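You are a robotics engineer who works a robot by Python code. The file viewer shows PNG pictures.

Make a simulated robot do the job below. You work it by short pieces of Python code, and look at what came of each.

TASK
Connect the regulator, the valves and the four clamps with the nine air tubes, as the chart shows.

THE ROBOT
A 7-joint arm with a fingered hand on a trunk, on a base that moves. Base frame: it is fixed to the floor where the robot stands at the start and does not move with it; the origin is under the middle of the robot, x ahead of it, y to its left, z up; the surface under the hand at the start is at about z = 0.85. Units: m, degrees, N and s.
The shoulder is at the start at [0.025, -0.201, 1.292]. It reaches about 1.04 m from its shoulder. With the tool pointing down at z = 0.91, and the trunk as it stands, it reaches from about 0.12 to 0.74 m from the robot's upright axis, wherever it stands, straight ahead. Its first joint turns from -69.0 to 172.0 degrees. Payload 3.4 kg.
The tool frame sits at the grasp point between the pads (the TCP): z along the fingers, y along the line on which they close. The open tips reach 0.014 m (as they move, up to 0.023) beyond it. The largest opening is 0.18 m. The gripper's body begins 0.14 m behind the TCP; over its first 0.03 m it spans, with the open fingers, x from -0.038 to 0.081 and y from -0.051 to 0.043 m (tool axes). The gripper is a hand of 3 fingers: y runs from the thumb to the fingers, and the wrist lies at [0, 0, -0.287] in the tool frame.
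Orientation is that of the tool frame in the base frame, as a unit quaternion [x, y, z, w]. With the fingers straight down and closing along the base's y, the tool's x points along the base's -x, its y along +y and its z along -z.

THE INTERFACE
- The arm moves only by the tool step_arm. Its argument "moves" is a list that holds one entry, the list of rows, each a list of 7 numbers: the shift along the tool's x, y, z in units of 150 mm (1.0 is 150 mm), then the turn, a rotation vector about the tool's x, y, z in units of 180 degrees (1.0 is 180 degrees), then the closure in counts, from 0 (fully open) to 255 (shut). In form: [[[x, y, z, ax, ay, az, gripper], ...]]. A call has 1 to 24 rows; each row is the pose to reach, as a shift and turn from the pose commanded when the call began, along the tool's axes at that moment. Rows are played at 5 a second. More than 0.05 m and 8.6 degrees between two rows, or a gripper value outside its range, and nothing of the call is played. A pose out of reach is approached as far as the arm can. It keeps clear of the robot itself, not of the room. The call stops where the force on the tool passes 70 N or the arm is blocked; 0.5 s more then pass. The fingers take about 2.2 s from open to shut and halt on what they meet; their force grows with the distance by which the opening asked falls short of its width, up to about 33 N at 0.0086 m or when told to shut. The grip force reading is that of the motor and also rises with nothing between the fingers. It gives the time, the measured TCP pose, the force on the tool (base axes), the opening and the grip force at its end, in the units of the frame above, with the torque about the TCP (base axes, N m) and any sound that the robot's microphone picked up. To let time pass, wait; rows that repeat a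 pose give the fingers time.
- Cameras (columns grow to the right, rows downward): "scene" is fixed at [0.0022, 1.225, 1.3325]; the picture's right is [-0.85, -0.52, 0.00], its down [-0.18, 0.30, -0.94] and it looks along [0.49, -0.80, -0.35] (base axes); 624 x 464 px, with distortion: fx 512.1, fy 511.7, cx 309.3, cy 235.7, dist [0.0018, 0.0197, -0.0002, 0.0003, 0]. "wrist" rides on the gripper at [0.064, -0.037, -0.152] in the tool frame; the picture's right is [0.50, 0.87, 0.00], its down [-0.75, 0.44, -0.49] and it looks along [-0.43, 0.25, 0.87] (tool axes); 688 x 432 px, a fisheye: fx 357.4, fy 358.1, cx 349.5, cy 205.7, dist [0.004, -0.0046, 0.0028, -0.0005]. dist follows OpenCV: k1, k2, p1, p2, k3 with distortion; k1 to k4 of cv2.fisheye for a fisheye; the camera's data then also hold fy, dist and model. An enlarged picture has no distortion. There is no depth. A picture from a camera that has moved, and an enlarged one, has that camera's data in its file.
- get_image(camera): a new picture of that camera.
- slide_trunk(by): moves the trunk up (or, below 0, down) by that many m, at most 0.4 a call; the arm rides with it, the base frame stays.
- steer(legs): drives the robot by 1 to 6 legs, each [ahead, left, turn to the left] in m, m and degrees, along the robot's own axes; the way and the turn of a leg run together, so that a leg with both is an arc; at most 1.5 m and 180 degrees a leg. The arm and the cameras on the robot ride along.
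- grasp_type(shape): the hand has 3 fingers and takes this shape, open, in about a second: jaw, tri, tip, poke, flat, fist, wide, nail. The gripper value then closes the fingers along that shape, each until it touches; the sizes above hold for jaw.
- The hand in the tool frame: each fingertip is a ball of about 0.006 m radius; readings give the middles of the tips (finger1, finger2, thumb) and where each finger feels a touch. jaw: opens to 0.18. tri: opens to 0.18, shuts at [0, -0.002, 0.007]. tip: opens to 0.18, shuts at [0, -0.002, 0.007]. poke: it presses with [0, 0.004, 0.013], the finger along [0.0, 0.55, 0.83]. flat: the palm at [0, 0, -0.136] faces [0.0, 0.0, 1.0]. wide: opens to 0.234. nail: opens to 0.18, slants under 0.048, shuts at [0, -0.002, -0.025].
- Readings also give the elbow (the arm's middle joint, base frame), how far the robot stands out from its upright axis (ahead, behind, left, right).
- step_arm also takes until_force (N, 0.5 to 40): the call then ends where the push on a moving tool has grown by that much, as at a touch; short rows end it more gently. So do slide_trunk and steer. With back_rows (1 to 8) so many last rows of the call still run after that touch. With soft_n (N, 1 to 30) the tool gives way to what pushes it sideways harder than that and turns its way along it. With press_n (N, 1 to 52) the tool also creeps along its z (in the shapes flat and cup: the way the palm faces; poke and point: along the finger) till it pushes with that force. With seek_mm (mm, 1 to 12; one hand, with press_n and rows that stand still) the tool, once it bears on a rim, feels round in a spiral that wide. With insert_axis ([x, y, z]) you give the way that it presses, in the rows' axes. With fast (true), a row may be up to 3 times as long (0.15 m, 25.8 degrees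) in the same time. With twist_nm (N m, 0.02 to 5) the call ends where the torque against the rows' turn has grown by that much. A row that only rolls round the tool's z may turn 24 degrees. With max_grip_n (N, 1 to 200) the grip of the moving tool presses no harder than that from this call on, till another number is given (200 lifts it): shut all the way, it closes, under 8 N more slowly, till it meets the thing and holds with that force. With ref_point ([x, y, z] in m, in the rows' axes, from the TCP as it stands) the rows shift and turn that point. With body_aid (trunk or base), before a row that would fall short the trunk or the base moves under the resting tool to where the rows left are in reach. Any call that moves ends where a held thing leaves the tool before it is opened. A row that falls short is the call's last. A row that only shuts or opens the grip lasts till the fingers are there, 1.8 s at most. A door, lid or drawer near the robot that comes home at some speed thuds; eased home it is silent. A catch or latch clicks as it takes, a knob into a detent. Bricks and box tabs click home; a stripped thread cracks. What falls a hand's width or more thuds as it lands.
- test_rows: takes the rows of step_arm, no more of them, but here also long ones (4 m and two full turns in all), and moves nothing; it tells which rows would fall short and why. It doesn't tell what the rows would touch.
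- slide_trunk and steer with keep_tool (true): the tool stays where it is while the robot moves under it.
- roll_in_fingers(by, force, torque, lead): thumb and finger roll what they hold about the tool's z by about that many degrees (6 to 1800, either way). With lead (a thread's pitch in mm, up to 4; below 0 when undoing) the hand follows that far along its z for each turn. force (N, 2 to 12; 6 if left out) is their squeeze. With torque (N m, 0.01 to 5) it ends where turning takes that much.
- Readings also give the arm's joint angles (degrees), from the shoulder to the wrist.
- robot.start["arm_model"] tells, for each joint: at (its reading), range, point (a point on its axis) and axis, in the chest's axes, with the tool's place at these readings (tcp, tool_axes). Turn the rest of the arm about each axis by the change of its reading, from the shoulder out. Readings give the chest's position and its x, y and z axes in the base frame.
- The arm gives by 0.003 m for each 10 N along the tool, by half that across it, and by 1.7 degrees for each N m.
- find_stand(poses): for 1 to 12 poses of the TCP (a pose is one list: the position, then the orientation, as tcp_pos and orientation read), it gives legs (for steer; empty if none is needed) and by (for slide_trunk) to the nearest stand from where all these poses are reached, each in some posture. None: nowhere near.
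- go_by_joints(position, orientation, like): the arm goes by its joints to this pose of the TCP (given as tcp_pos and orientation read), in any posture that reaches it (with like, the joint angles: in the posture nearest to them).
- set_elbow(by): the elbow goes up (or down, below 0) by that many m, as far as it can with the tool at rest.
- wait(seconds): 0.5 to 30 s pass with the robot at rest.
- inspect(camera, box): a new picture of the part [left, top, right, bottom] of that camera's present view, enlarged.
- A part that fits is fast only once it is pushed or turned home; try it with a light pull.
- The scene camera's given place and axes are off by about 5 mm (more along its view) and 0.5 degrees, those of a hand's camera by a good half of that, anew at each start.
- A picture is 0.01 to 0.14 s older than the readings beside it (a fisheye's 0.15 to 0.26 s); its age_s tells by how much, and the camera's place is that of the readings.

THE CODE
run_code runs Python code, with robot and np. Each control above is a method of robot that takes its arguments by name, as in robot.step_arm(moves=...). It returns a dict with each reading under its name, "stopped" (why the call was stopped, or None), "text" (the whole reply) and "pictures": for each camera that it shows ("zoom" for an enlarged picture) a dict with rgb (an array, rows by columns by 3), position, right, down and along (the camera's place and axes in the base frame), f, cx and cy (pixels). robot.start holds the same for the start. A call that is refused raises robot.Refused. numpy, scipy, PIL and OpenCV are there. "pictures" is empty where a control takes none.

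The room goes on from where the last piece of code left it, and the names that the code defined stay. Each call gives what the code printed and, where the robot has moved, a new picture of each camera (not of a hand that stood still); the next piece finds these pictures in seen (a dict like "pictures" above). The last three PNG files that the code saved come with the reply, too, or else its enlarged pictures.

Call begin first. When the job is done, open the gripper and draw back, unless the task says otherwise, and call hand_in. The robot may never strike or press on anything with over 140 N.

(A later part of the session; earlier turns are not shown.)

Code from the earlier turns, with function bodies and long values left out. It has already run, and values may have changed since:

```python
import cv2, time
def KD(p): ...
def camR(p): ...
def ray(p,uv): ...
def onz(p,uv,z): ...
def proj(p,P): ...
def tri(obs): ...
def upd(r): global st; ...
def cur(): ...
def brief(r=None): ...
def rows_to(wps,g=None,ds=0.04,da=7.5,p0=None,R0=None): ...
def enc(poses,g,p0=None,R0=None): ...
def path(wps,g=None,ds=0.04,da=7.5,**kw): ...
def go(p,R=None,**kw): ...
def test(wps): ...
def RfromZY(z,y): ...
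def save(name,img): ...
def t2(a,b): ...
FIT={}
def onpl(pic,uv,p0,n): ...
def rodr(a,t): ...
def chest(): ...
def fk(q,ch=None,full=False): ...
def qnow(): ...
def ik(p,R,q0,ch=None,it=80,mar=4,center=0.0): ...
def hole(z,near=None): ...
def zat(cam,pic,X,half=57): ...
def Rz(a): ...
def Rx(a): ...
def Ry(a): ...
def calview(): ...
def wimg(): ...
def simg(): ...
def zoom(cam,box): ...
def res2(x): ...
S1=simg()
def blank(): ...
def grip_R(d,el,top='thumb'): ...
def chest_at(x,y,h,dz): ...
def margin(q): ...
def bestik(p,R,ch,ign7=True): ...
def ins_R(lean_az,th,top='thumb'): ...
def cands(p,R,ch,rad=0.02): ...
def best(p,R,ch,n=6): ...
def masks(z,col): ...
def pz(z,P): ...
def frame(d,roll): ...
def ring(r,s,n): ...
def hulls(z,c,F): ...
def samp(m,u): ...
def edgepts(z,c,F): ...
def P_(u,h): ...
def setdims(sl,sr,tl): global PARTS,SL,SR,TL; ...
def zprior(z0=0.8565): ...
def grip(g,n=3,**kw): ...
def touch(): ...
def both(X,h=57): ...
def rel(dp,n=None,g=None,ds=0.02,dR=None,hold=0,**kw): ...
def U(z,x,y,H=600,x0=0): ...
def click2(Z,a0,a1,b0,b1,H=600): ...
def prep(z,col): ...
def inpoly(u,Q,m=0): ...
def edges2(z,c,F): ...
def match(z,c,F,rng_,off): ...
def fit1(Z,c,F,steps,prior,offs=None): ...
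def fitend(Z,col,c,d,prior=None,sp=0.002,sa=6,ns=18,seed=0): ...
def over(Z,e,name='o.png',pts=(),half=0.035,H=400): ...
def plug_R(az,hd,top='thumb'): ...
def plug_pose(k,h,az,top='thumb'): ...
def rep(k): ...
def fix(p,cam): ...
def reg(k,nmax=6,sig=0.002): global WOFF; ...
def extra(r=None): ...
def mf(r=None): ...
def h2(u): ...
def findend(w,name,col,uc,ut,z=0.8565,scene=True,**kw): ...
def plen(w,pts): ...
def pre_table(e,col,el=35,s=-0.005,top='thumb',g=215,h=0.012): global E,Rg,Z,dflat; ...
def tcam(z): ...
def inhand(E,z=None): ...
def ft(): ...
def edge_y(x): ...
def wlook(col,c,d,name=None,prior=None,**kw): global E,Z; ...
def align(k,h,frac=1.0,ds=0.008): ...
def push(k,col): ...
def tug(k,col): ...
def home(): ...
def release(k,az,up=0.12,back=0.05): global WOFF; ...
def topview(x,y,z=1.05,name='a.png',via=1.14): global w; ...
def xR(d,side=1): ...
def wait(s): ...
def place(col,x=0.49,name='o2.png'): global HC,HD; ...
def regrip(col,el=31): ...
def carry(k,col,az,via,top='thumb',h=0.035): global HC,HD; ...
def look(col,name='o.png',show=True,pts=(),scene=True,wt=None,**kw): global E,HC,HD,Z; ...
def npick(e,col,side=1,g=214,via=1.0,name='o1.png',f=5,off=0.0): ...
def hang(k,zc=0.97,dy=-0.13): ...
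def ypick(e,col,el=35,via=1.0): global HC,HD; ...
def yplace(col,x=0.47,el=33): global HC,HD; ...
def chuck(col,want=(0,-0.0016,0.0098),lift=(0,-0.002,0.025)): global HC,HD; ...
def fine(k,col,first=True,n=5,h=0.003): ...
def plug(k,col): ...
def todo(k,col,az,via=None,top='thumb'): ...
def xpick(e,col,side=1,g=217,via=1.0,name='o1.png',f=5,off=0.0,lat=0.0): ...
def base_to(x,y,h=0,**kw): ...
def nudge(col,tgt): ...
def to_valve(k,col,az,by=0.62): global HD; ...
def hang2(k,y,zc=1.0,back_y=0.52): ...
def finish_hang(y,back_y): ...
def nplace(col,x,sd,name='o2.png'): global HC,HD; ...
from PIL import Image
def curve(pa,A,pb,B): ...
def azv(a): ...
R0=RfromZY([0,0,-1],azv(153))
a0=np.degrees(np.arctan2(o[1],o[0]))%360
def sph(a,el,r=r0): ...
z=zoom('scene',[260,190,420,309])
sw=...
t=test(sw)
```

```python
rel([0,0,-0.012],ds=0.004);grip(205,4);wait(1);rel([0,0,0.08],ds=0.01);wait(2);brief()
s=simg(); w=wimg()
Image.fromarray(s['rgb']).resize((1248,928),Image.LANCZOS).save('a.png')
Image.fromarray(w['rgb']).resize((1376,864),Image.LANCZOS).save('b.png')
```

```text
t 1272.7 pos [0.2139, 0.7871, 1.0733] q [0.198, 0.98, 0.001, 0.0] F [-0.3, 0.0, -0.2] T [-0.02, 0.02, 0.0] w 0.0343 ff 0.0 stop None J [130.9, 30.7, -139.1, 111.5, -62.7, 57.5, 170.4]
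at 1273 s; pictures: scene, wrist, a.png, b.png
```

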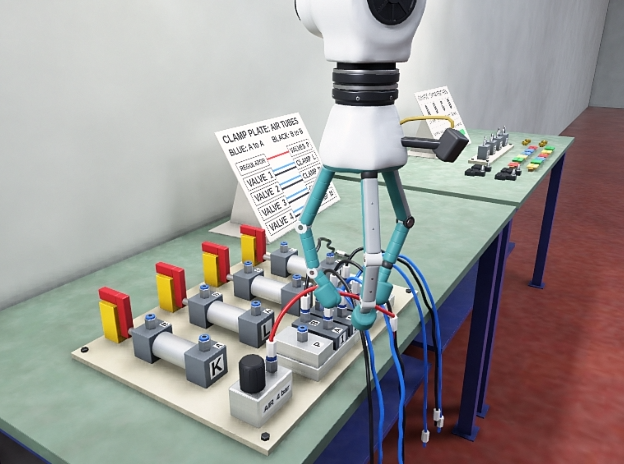

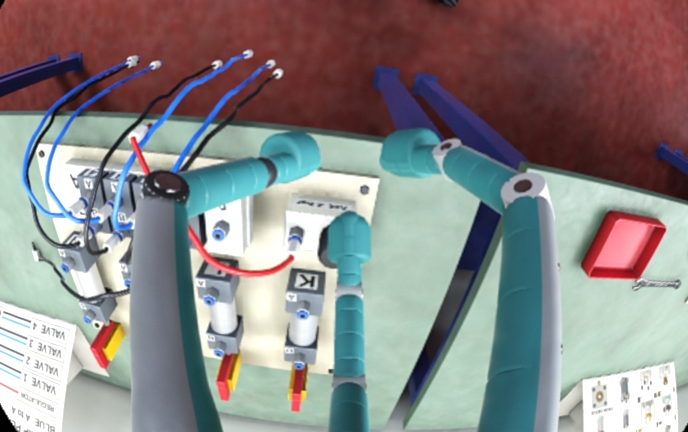

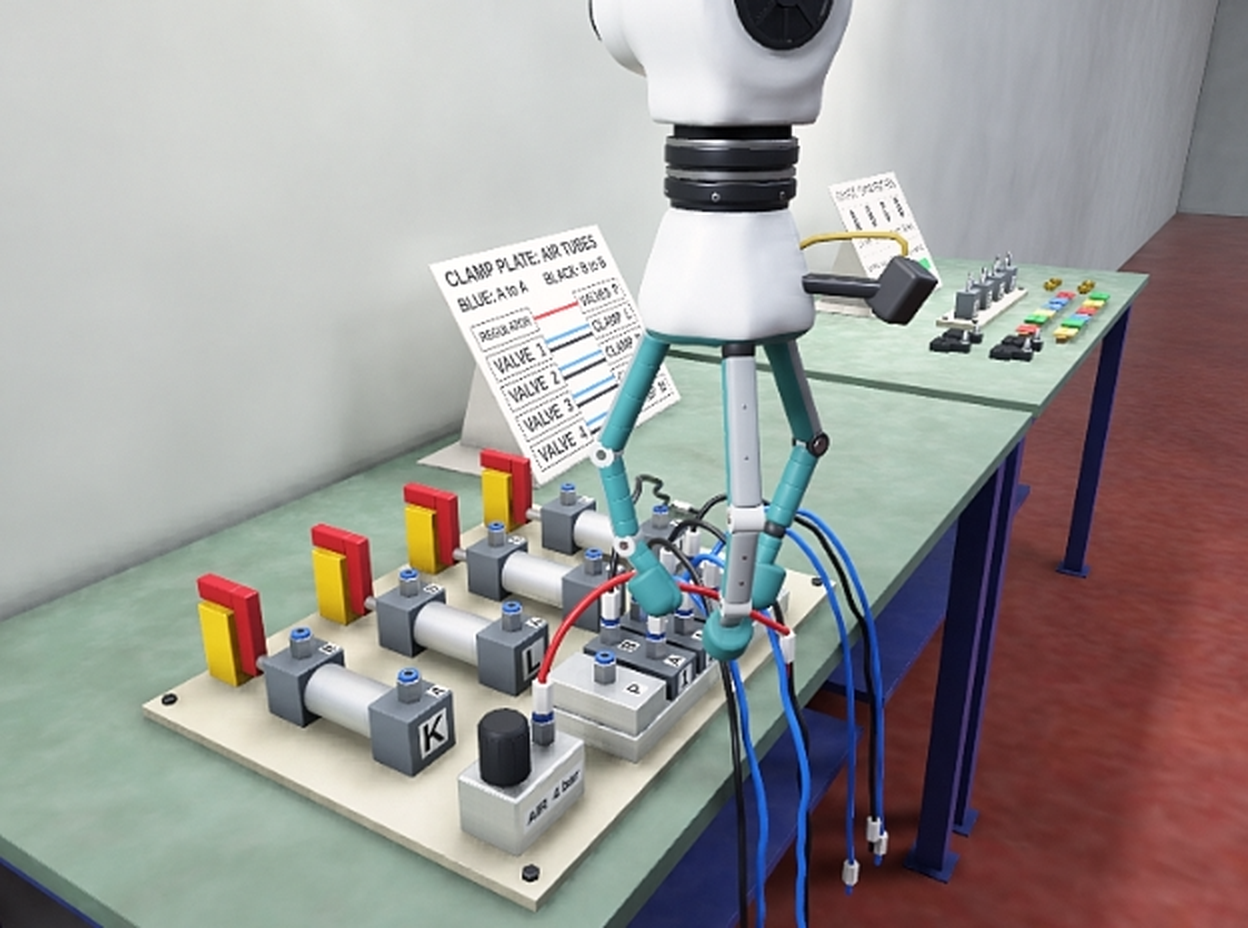

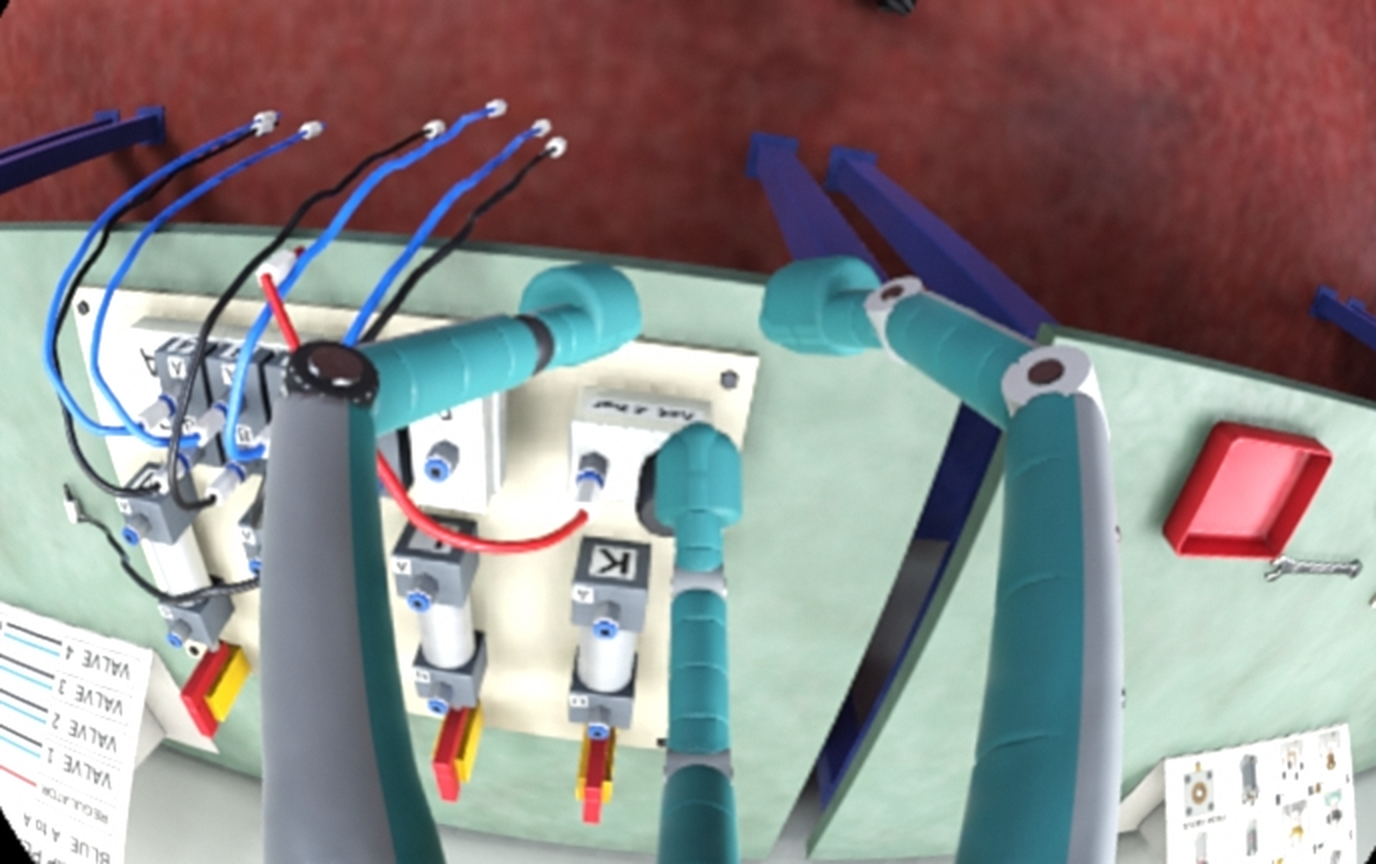

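```python
X,res=tri([(s,h2((788,648))),(w,h2((277,266)))]);print(X,res)
z1=zat('wrist',w,X,70);z2=zat('scene',S1,X,60)
save('a.png',z1['rgb']);save('b.png',z2['rgb'])
Z=both(X);E=fitend(Z,'r',X,[0,0,-1],sp=0.003,sa=12,ns=24);print(E['c'],E['d'],E['n']);over(Z,E,'o.png')
print('2A');C2=curve(s,[(780,660),(790,700),(803,740),(805,800)],w,[(236,440),(240,380),(255,335),(290,285),(325,240),(370,180),(420,150),(470,118),(490,108)])
print('3B');C2=curve(s,[(790,690),(795,720),(803,760)],w,[(178,440),(195,370),(210,320),(250,265),(300,210),(340,185),(370,155),(425,132)])
```

```text
[0.2518 0.5739 0.9219] [np.float64(0.0001945003984877122), np.float64(0.00019450039848749486)]
[0.2528 0.5758 0.9243] [-0.0276 -0.0394 -0.9988] [63, 66]
2A
[0.2519 0.5894 0.9195] 0.1
[0.2413 0.5911 0.8889] 0.1
[0.2274 0.5953 0.8607] 0.0
[0.2242 0.5898 0.803 ] 0.0
3B
[0.271  0.5131 0.8447] 0.0
[0.2656 0.5111 0.8156] 0.1
[0.2499 0.5281 0.7914] 0.0
at 1273 s; pictures: a.png, b.png, o.png
```

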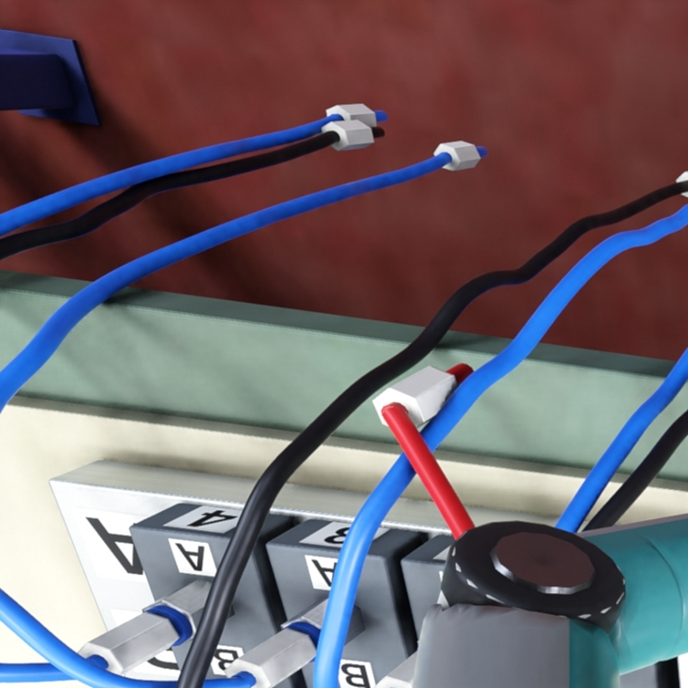

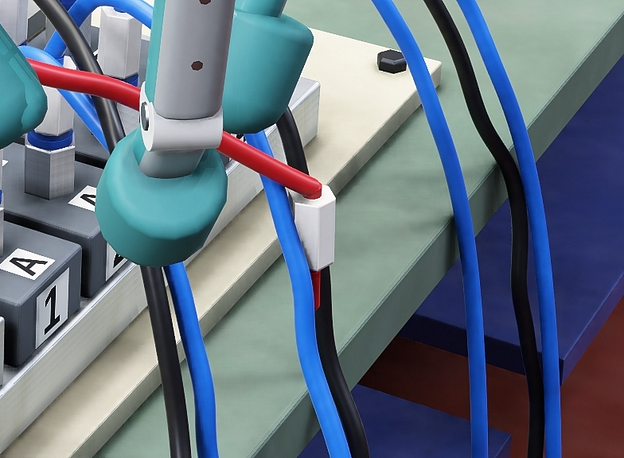

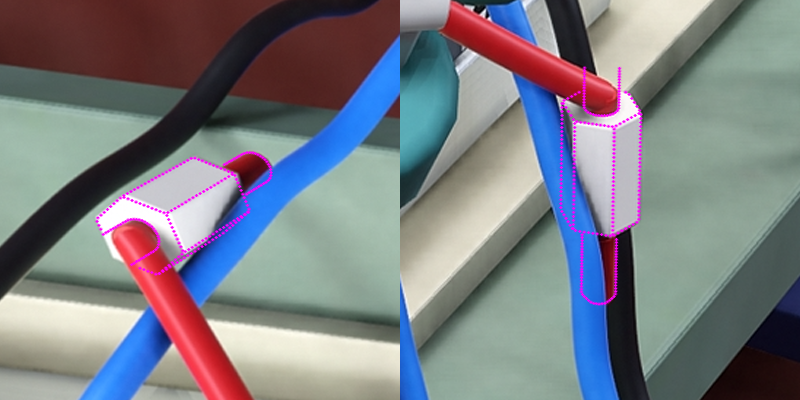

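```python
print([j['range'] for j in robot.start['arm_model']['joints']] if 'joints' in robot.start['arm_model'] else robot.start['arm_model'])
ER=E['c'].copy();WANT=np.array([0,-0.0016,0.0098])
Rg=ins_R(250,25);pg=ER-Rg.apply(WANT)
Rp=plug_R(275,np.array([0,-0.26,0.966]));pp=FIT['P']+[0,0,0.025]
for bx,by in [(-0.22,0.888),(-0.22,0.8),(-0.2,0.7),(-0.2,0.6),(-0.1,0.8),(-0.1,0.7),(-0.3,0.7),(-0.3,0.8)]:
    ch=chest_at(bx,by,0,0.03);a=best(pg,Rg,ch,7);b=best(pp,Rp,ch,7);print(bx,by,round(a[0]),np.round(a[1]),round(b[0]),np.round(b[1]))
print(test([(pg-Rg.apply([0,0,0.12]),Rg),(pg,Rg),(pg+[0,0,0.1],Rg),(pp+[0,0,0.08],Rp),(pp,Rp)])[:500])
```

```text
{'at': [3.57, 111.72, 3.56, 112.02, -67.78, 87.68, 111.71], 'range': [[-66.0, 170.0], [-23.0, 147.0], [-147.0, 147.0], [2.0, 144.0], [-164.0, 164.0], [-115.0, 115.0], [-172.0, 172.0]], 'point': [[0.0181, -0.1185, 0.0013], [0.0181, -0.1935, 0.0017], [0.0153, -0.3004, 0.045], [0.0408, -0.5493, 0.1498], [0.1576, -0.5347, 0.1592], [0.3574, -0.3838, 0.1513], [0.3584, -0.3844, 0.0963]], 'axis': [[-0.0001, -1.0, 0.0058], [-0.998, -0.0003, -0.0638], [-0.0237, -0.9268, 0.3747], [-0.1211, 0.3747, 0.9192], [0.9289, 0.3693, -0.0282], [-0.3699, 0.929, -0.0161], [0.0173, -0.0104, -0.9998]], 'slides': [False, False, False, False, False, False, False], 'tcp': [0.3624, -0.3868, -0.1359], 'tool_axes': [[-0.9998, -0.0002, -0.0173], [-0.0001, 0.9999, -0.0104], [0.0173, -0.0104, -0.9998]]}
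-0.22 0.888 46 [ 1.  1. -2.  2. -1.  1.  2.] 45 [ 1.  1. -2.  1. -1.  1.  2.]
-0.22 0.8 38 [ 1.  1. -2.  2. -1.  1.  2.] 42 [ 1.  1. -2.  1. -1.  1.  2.]
-0.2 0.7 23 [ 0.  1. -1.  2. -2.  1.  3.] 41 [ 1.  1. -2.  1. -2.  1.  2.]
-0.2 0.6 18 [ 0.  0. -0.  2. -2.  2.  3.] 38 [ 2.  0. -2.  1. -1.  1.  2.]
-0.1 0.8 22 [ 0.  1. -1.  2. -2.  1.  2.] 40 [ 1.  1. -2.  2. -1.  1.  2.]
-0.1 0.7 17 [ 0.  1. -0.  2. -2.  2.  3.] 31 [ 1.  1. -1.  2. -2.  1.  2.]
-0.3 0.7 29 [ 1.  1. -1.  2. -2.  1.  3.] 37 [ 2.  0. -2.  1. -1.  1.  2.]
-0.3 0.8 45 [ 1.  1. -2.  2. -1.  1.  2.] 42 [ 2.  1. -2.  1. -1.  1.  2.]
every row is in reach
fingertips at the last pose, as now bent (base frame): [[0.339, 0.671, 0.945], [0.381, 0.675, 0.946], [0.363, 0.638, 0.936]]
at 1273 s; pictures: scene, wrist
```

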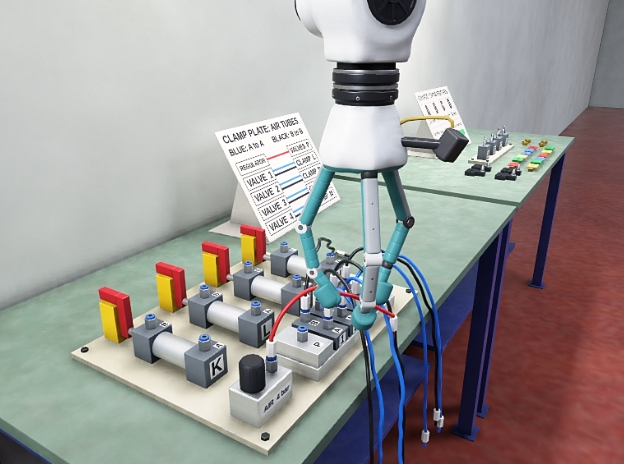

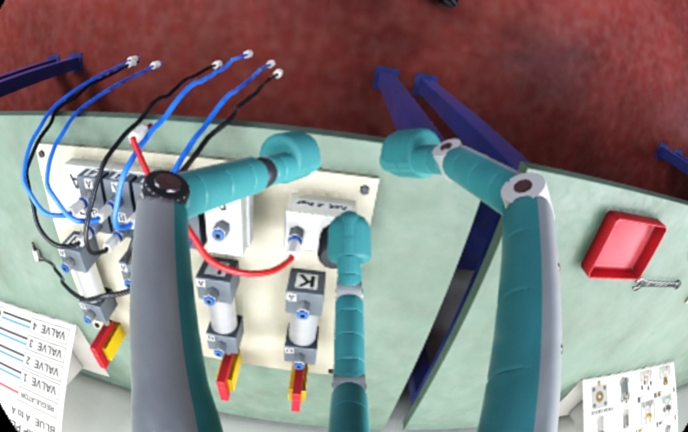

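```python
path([([0.20,0.62,1.07],Rg),(pg-Rg.apply([0,0,0.10]),Rg),(pg-Rg.apply([0,0,0.035]),Rg)],g=205,ds=0.02);wait(1);brief()
Z=both(ER);E=fitend(Z,'r',ER,[0,0,-1],sp=0.002,sa=8,ns=18);print(E['c'],E['d']);inhand(E);over(Z,E,'o.png',half=0.05,H=500)
```

```text
t 1278.5 pos [0.247, 0.5581, 0.9666] q [0.171, 0.962, 0.21, 0.036] F [-0.1, -0.3, 0.1] T [-0.01, -0.02, -0.02] w 0.0343 ff 0.0 stop None J [103.6, 80.4, -125.0, 100.0, -68.6, 54.3, 118.1]
[0.252  0.5787 0.926 ] [-0.026  -0.0328 -0.9991]
in hand c [0.0018 0.0016 0.0459] d [ 0.0078 -0.4516  0.8922] theta 26.9 n [87, 69]
at 1279 s; pictures: scene, wrist, o.png
```

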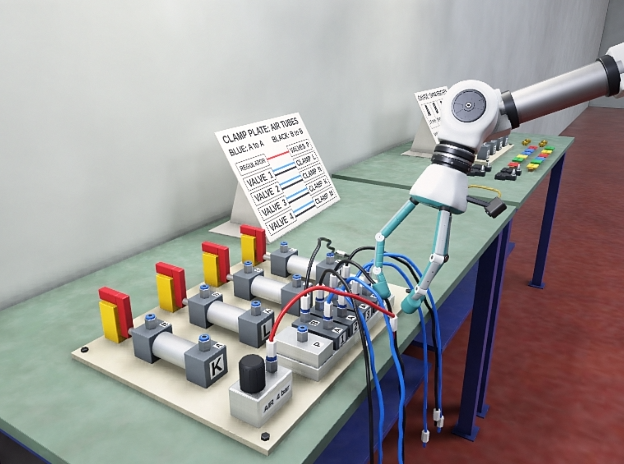

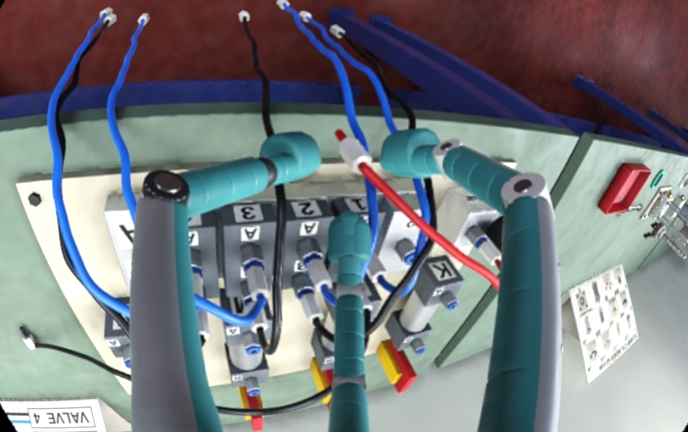

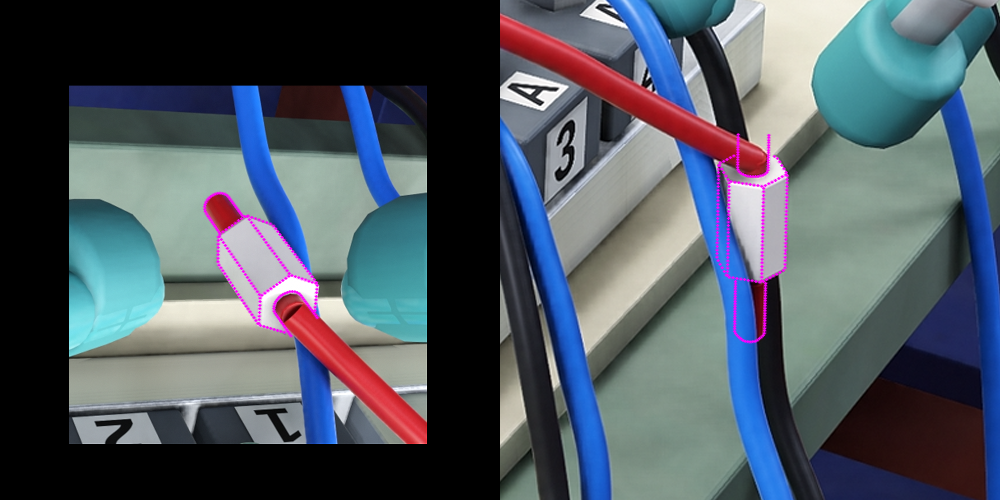

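```python
p,R=tcam(Z[0]);dp=E['c']-R.apply(WANT)-p;c0=E['c'].copy()
rel(dp-R.apply([0,0,0.025]),ds=0.004);rel(R.apply([0,0,0.025]),ds=0.004,hold=3);ft()
Z=both(c0);E=fitend(Z,'r',c0,[0,0,-1],sp=0.002,sa=8,ns=18);print(E['c'],E['d']);inhand(E);over(Z,E,'o.png',half=0.04,H=500)
```

```text
g 205 w 0.0343 ff 0.1 F [-0.12, -0.07, -0.1] tips [[20, 12, 8], [-21, 12, 7], [0, -24, 8]] []
[0.2521 0.578  0.9256] [-0.0279 -0.0423 -0.9987]
in hand c [ 0.0005 -0.0016  0.0094] d [ 0.0069 -0.459   0.8884] theta 27.3 n [84, 78]
at 1282 s; pictures: scene, wrist, o.png
```

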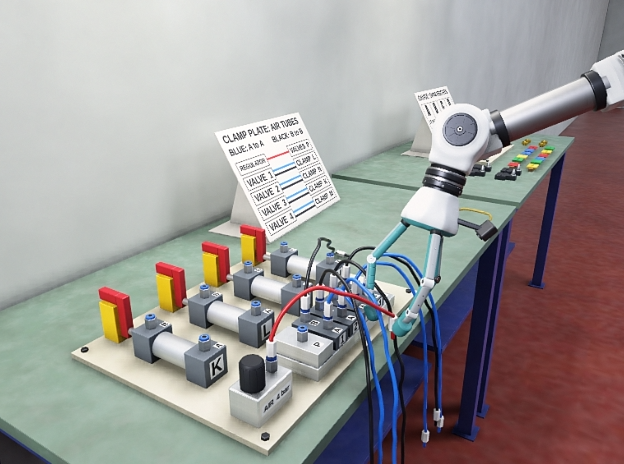

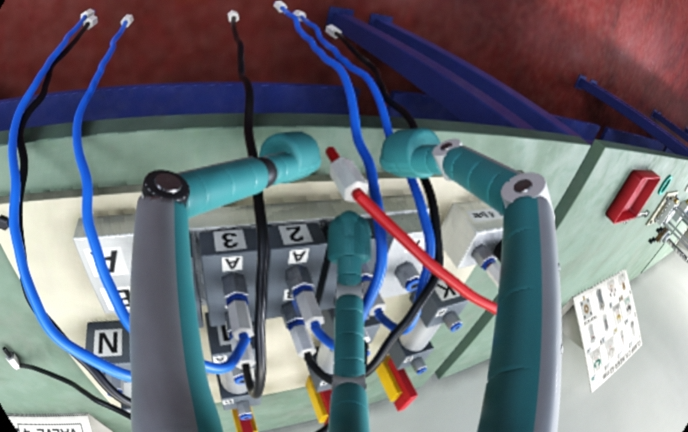

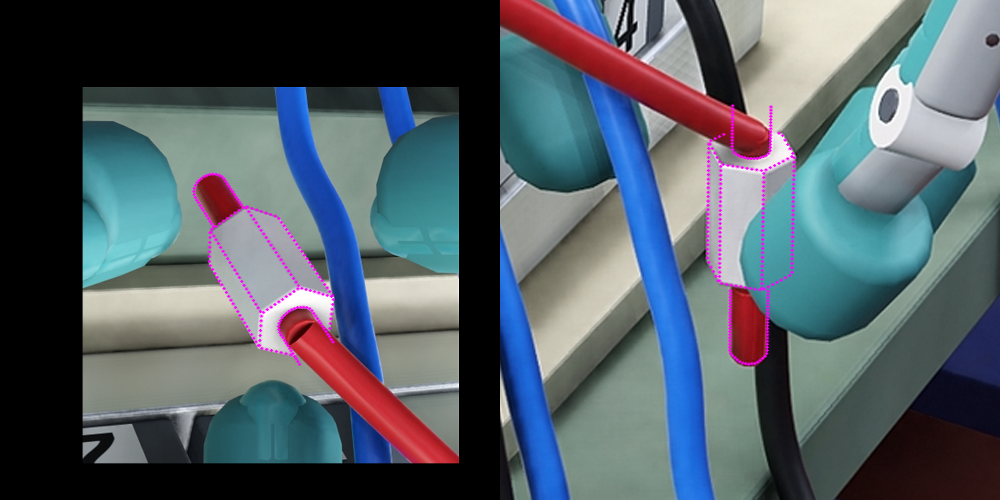

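```python
grip(232,4,max_grip_n=15);grip(250,3);ft()
grip(255,3,max_grip_n=28);rel([-0.01,0.005,0.03],ds=0.006,hold=2);ft()
HC=np.array([0,-0.0015,0.0095]);HD=np.array([0,-0.33,0.94]);look('r',sa=7)
```

```text
g 250 w 0.0123 ff 15.5 F [-0.05, -0.09, -0.02] tips [[8, 5, 6], [-9, 6, 5], [1, -8, 6]] ['touch: [[0.0047, 0.0034, 0.0052], [-0.0048, 0.0041, 0.0064], [0.0002, -0.0057, 0.0061]]']
g 255 w 0.0129 ff 27.5 F [-0.09, -0.1, -0.16] tips [[8, 6, 6], [-9, 6, 5], [0, -8, 5]] ['touch: [[0.0049, 0.0052, 0.0062], [-0.0068, 0.0056, 0.006], [0.0008, -0.0045, 0.0048]]']
in hand c [-0.0003  0.0011  0.0098] d [-0.0071 -0.1703  0.9854] theta 9.8 n [39, 86]
at 1289 s; pictures: scene, wrist, o.png
```

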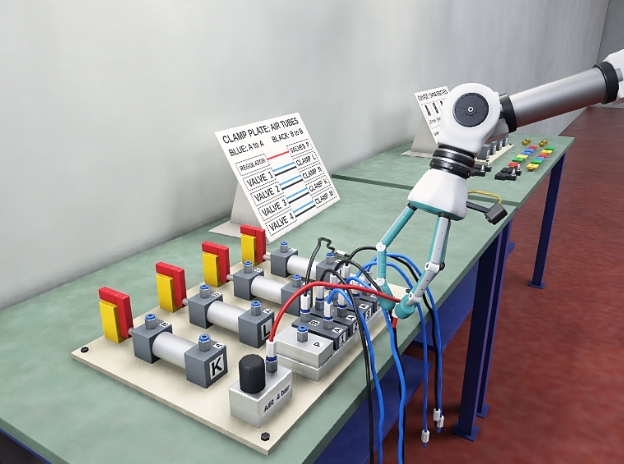

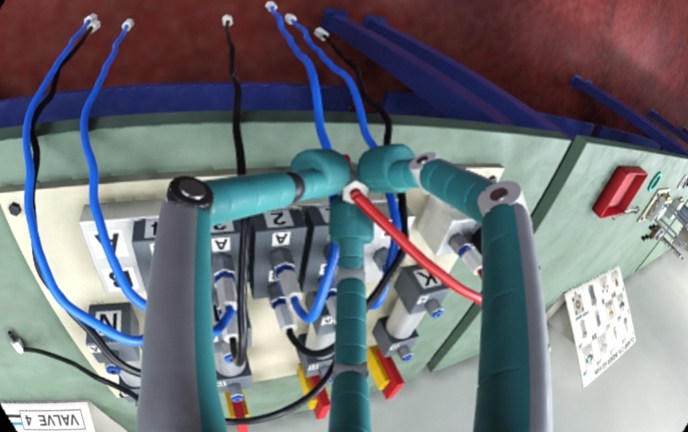

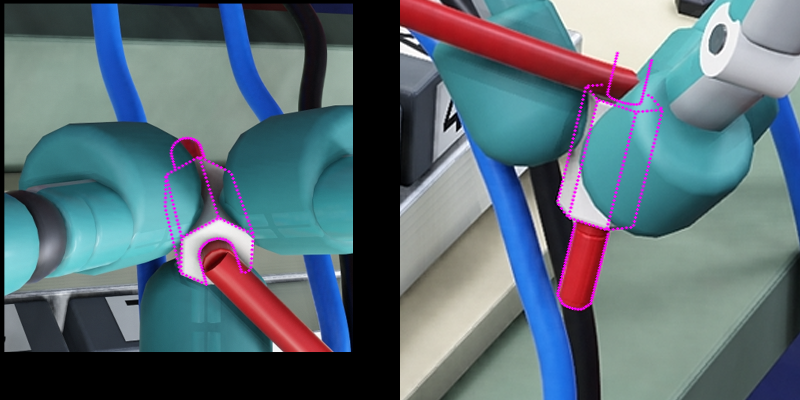

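```python
grip(255,1,max_grip_n=33)
ok=carry('P','r',275,[([0.25,0.59,1.03],plug_R(255,HD)),([0.30,0.63,1.045],plug_R(265,HD))]);print(ok)
```

```text
t 1294.3 pos [0.3622, 0.6585, 0.9985] q [-0.042, 0.995, 0.087, -0.006] F [0.4, -0.3, -0.3] T [0.02, 0.05, 0.03] w 0.0133 ff 32.9 stop None J [102.4, 48.7, -116.5, 80.7, -69.7, 70.6, 111.0]
g 255 w 0.0133 ff 32.9 F [-0.1, -0.02, -0.01] tips [[8, 6, 6], [-9, 6, 5], [0, -6, 4]] ['touch: [[0.0053, 0.0057, 0.0059], [-0.0063, 0.0048, 0.0056], [0.0002, -0.0032, 0.005]]']
reg ['P', 'LA'] WOFF [0.3 0.8 0.3] res [0.0, 0.1]
in hand c [-0.0002  0.0014  0.0103] d [-0.0076 -0.1678  0.9858] theta 9.7 n [27, 80]
tip-hole mm [-0.4  1.  35.8] tilt [0.2 0.3] offs [-0.   0.   0.   0.1]
True
at 1294 s; pictures: scene, wrist, o.png
```

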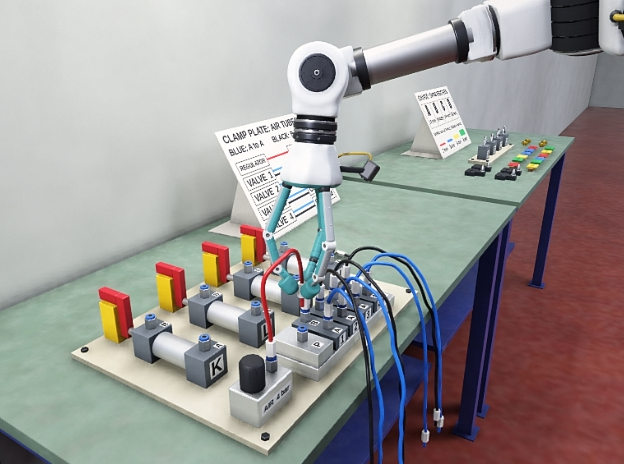

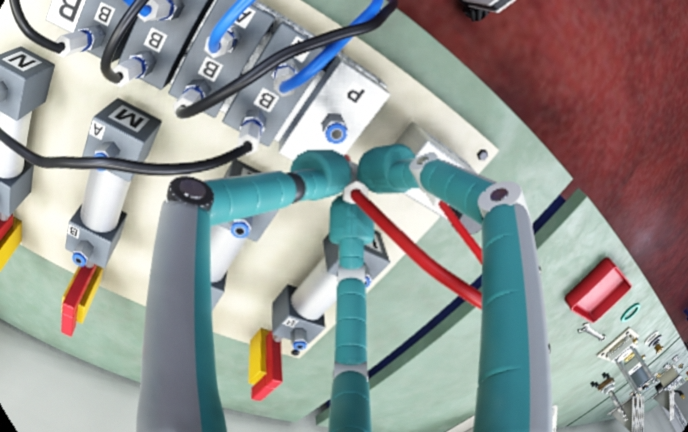

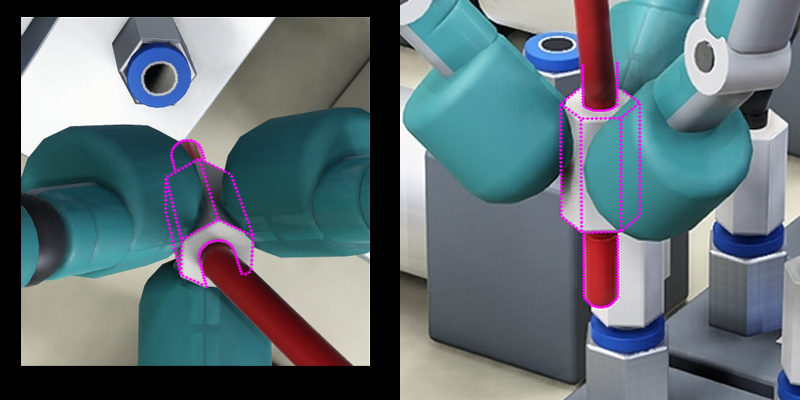

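```python
wait(1.5);look('r',show=False,sp=0.001,sa=4,ns=12);rep('P')
print(fine('P','r'),E['n']);ft()
```

```text
in hand c [-0.0002  0.0014  0.0103] d [-0.0083 -0.1685  0.9857] theta 9.7 n [28, 82]
tip-hole mm [-0.4  1.  35.8] tilt [0.2 0.2] offs [-0.   0.  -0.   0.1]
reg ['LA', 'KA'] WOFF [3.1 0.5 1.2] res [0.1, 0.2]
in hand c [0.0006 0.0009 0.0097] d [-0.0048 -0.1807  0.9835] theta 10.4 n [24, 40]
tip-hole mm [ 1.1 -1.3  9.3] tilt [ 0.  -0.4] offs [-0.1  0.5  0.4  0.3]
reg ['LA', 'KA'] WOFF [ 2.4  0.9 -0.6] res [0.2, 0.3]
in hand c [0.0009 0.0007 0.0093] d [-0.0103 -0.1812  0.9834] theta 10.5 n [26, 53]
tip-hole mm [0.1 0.2 3.4] tilt [ 0.4 -0.5] offs [-0.1  0.5  0.6  0.3]
True [26, 53]
g 255 w 0.0131 ff 32.7 F [0.43, -0.26, -0.29] tips [[8, 6, 6], [-9, 6, 5], [0, -6, 4]] ['touch: [[0.004, 0.0042, 0.0055], [-0.006, 0.0055, 0.006], [-0.0009, -0.0043, 0.0046]]']
at 1298 s; pictures: scene, wrist, o1.png
```

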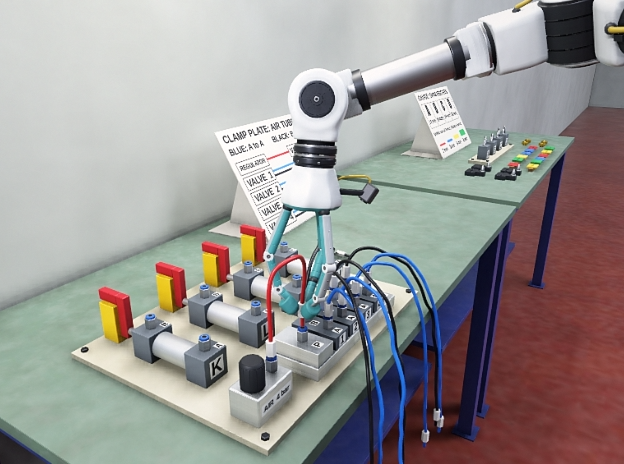

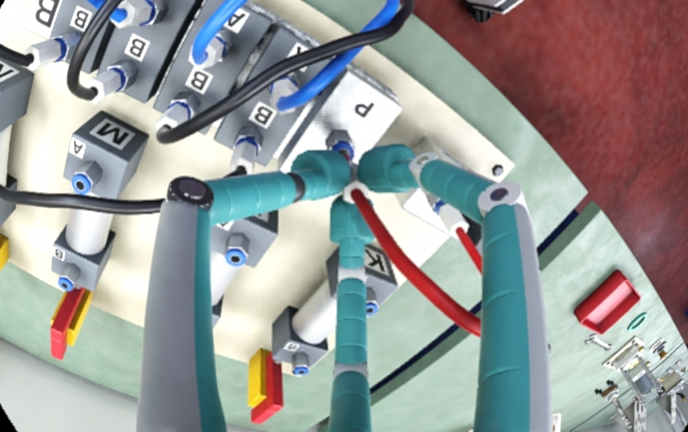

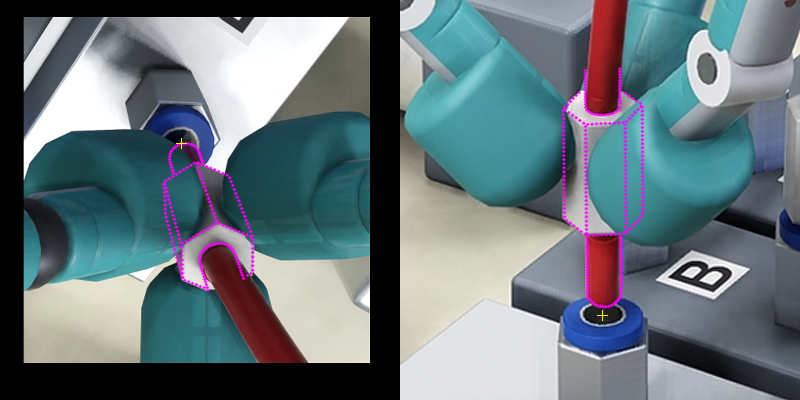

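```python
ok=plug('P','r');print(ok)
Z=both(FIT['P']+[0,0,0.01]);over(Z,None,'o2.png')
```

```text
mouth [0.31, -0.6, 0.61]
5 2.4 | 7 3.54 | 9 2.84 | 11 5.63 | 13 7.6 | 15 8.78 | 17 10.7 | 19 8.62 heard: snap | home [0.22, -3.63, 13.15]
pull [0.9, -0.99, -5.27] [] hand rose 1.9
True
at 1312 s; pictures: scene, wrist, o2.png
```

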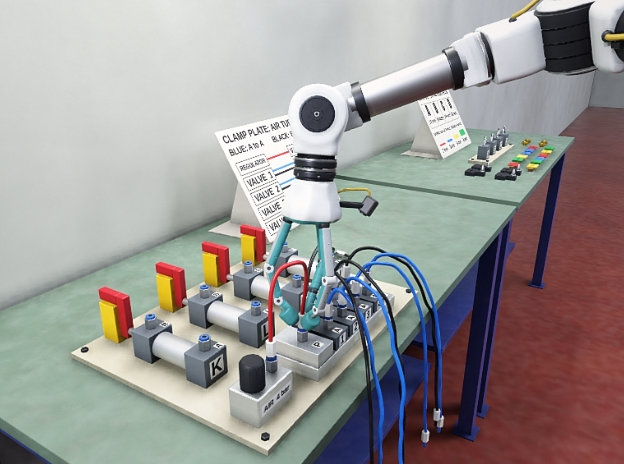

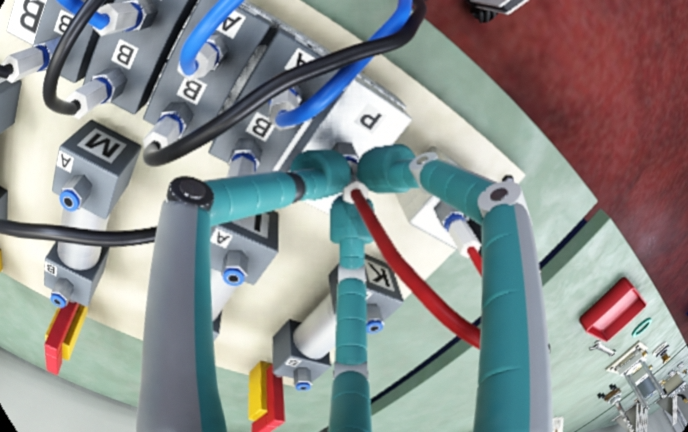

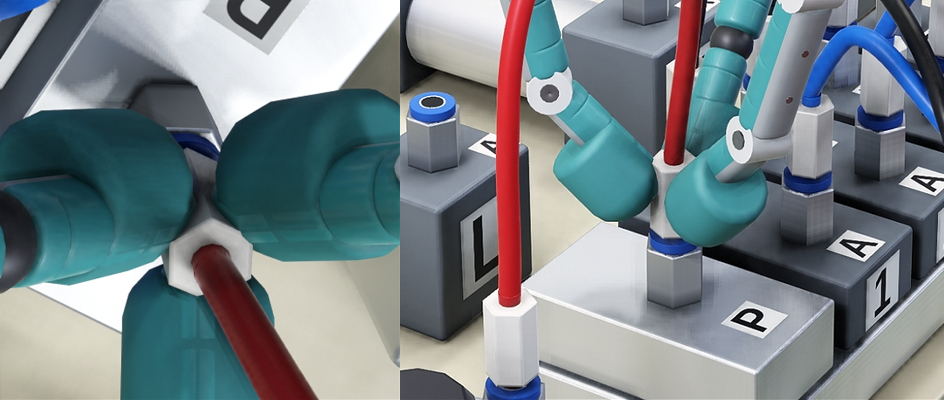

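```python
release('P',275,up=0.17,back=0.05);brief();wait(1.0)
s=simg(); w=wimg()
Image.fromarray(s['rgb']).resize((1248,928),Image.LANCZOS).save('a.png')
Image.fromarray(w['rgb']).resize((1376,864),Image.LANCZOS).save('b.png')
```

```text
t 1317.6 pos [0.3668, 0.6031, 1.1151] q [-0.042, 0.995, 0.087, -0.005] F [0.8, 0.3, -0.1] T [0.0, 0.0, 0.03] w 0.0335 ff 0.0 stop None J [109.9, 52.8, -111.6, 76.3, -68.0, 84.6, 105.6]
at 1319 s; pictures: scene, wrist, a.png, b.png
```

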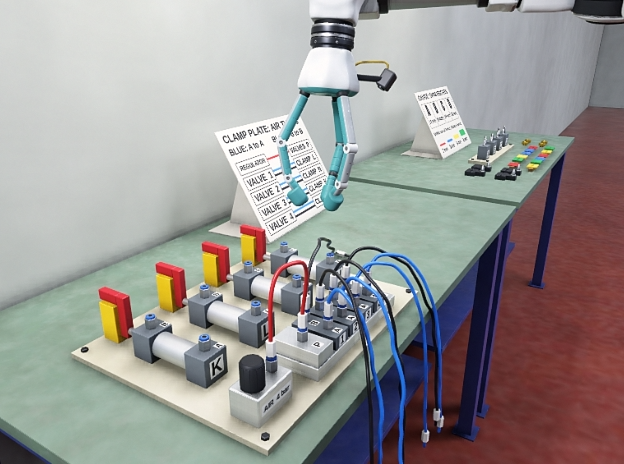

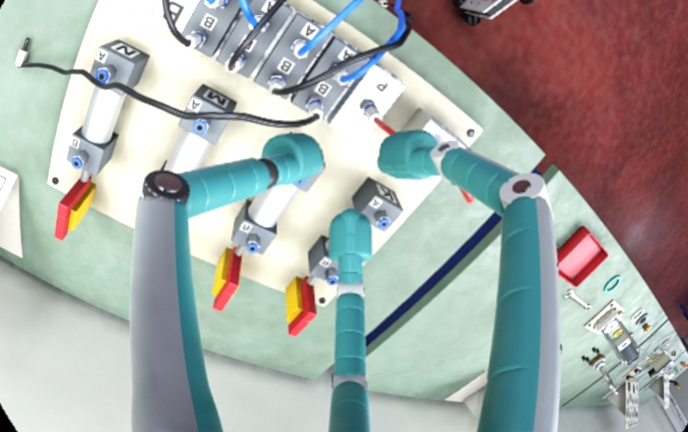

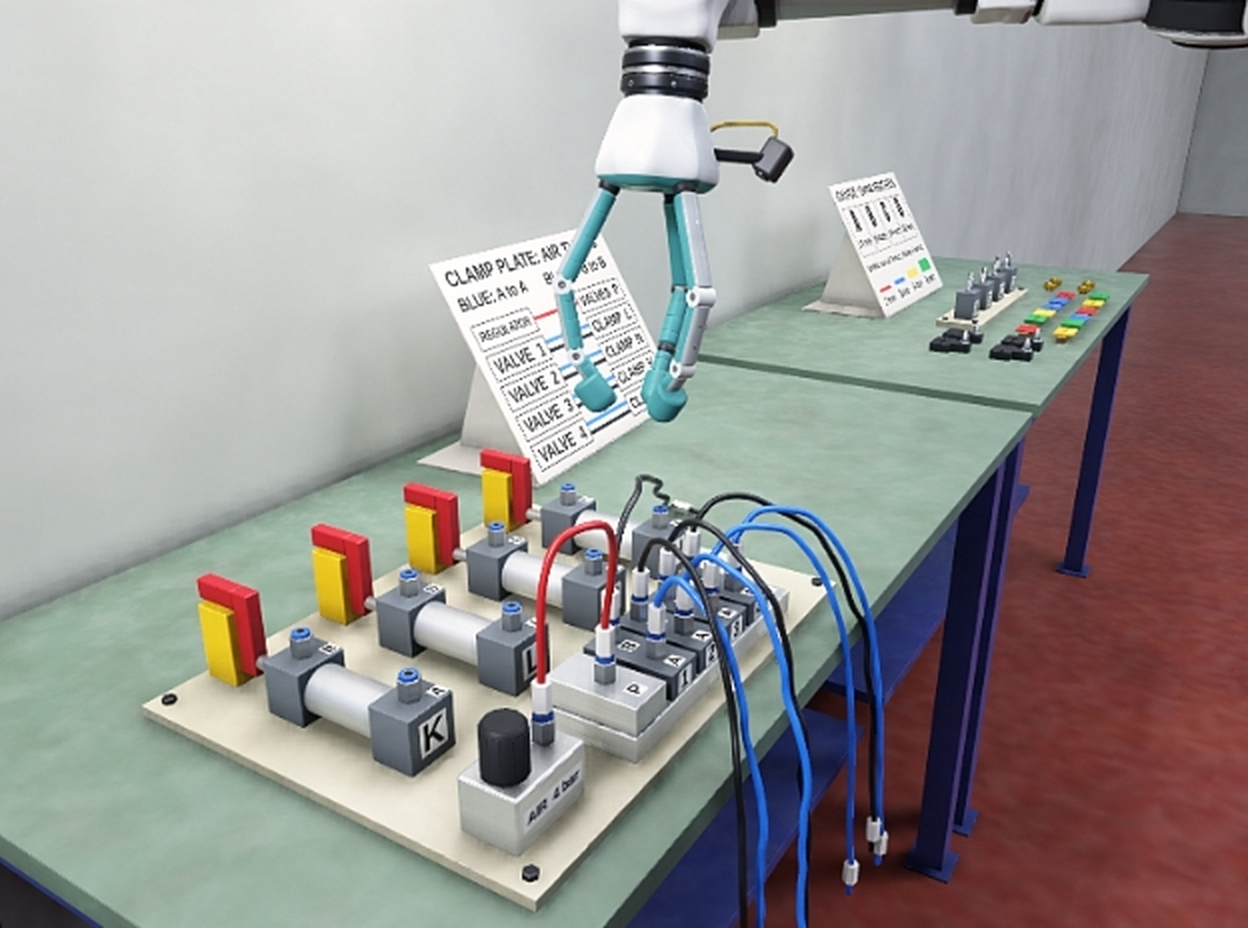

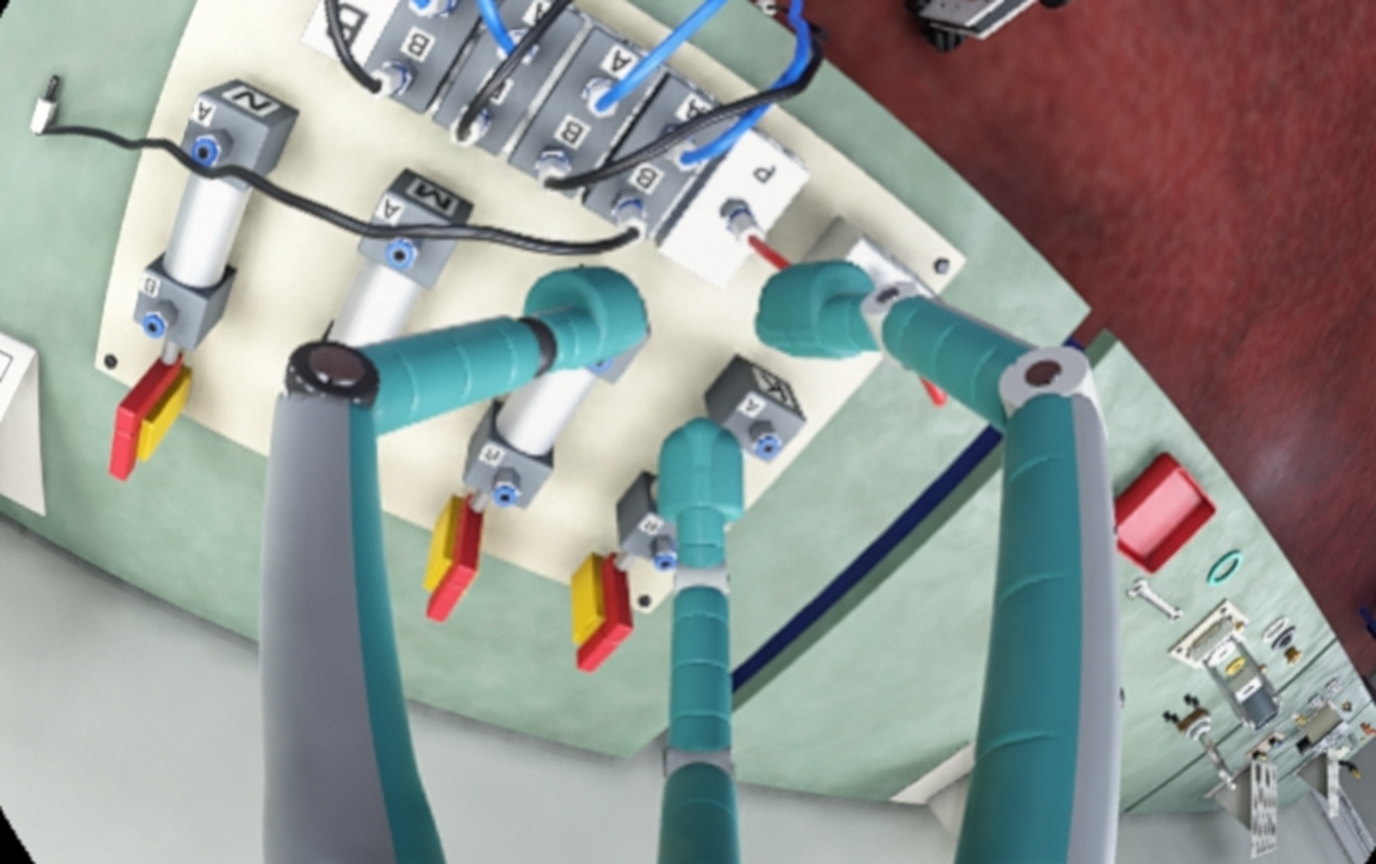

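```python
w1=w;W1=[(632,236),(590,245),(540,243),(490,233),(440,231),(390,232),(340,222),(290,198),(245,174),(205,170),(170,147),(130,146),(90,133),(45,130)]
base_to(-0.16,0.72)
R0=RfromZY([0,0,-1],azv(200))
path([([0.40,0.50,1.12],cur()[1]),([0.47,0.45,1.07],R0)],g=213);wait(1);brief()
w=wimg();Image.fromarray(w['rgb']).resize((1376,864),Image.LANCZOS).save('b.png')
```

```text
base [-0.1581, 0.7224, 0.3] None
t 1326.1 pos [0.4692, 0.4393, 1.0661] q [0.818, -0.575, -0.002, -0.001] F [0.1, 0.3, -0.2] T [0.01, 0.05, -0.02] w 0.0297 ff 0.1 stop None J [102.5, 45.4, -107.3, 70.3, -79.1, 84.7, 3.6]
at 1326 s; pictures: scene, wrist, b.png
```

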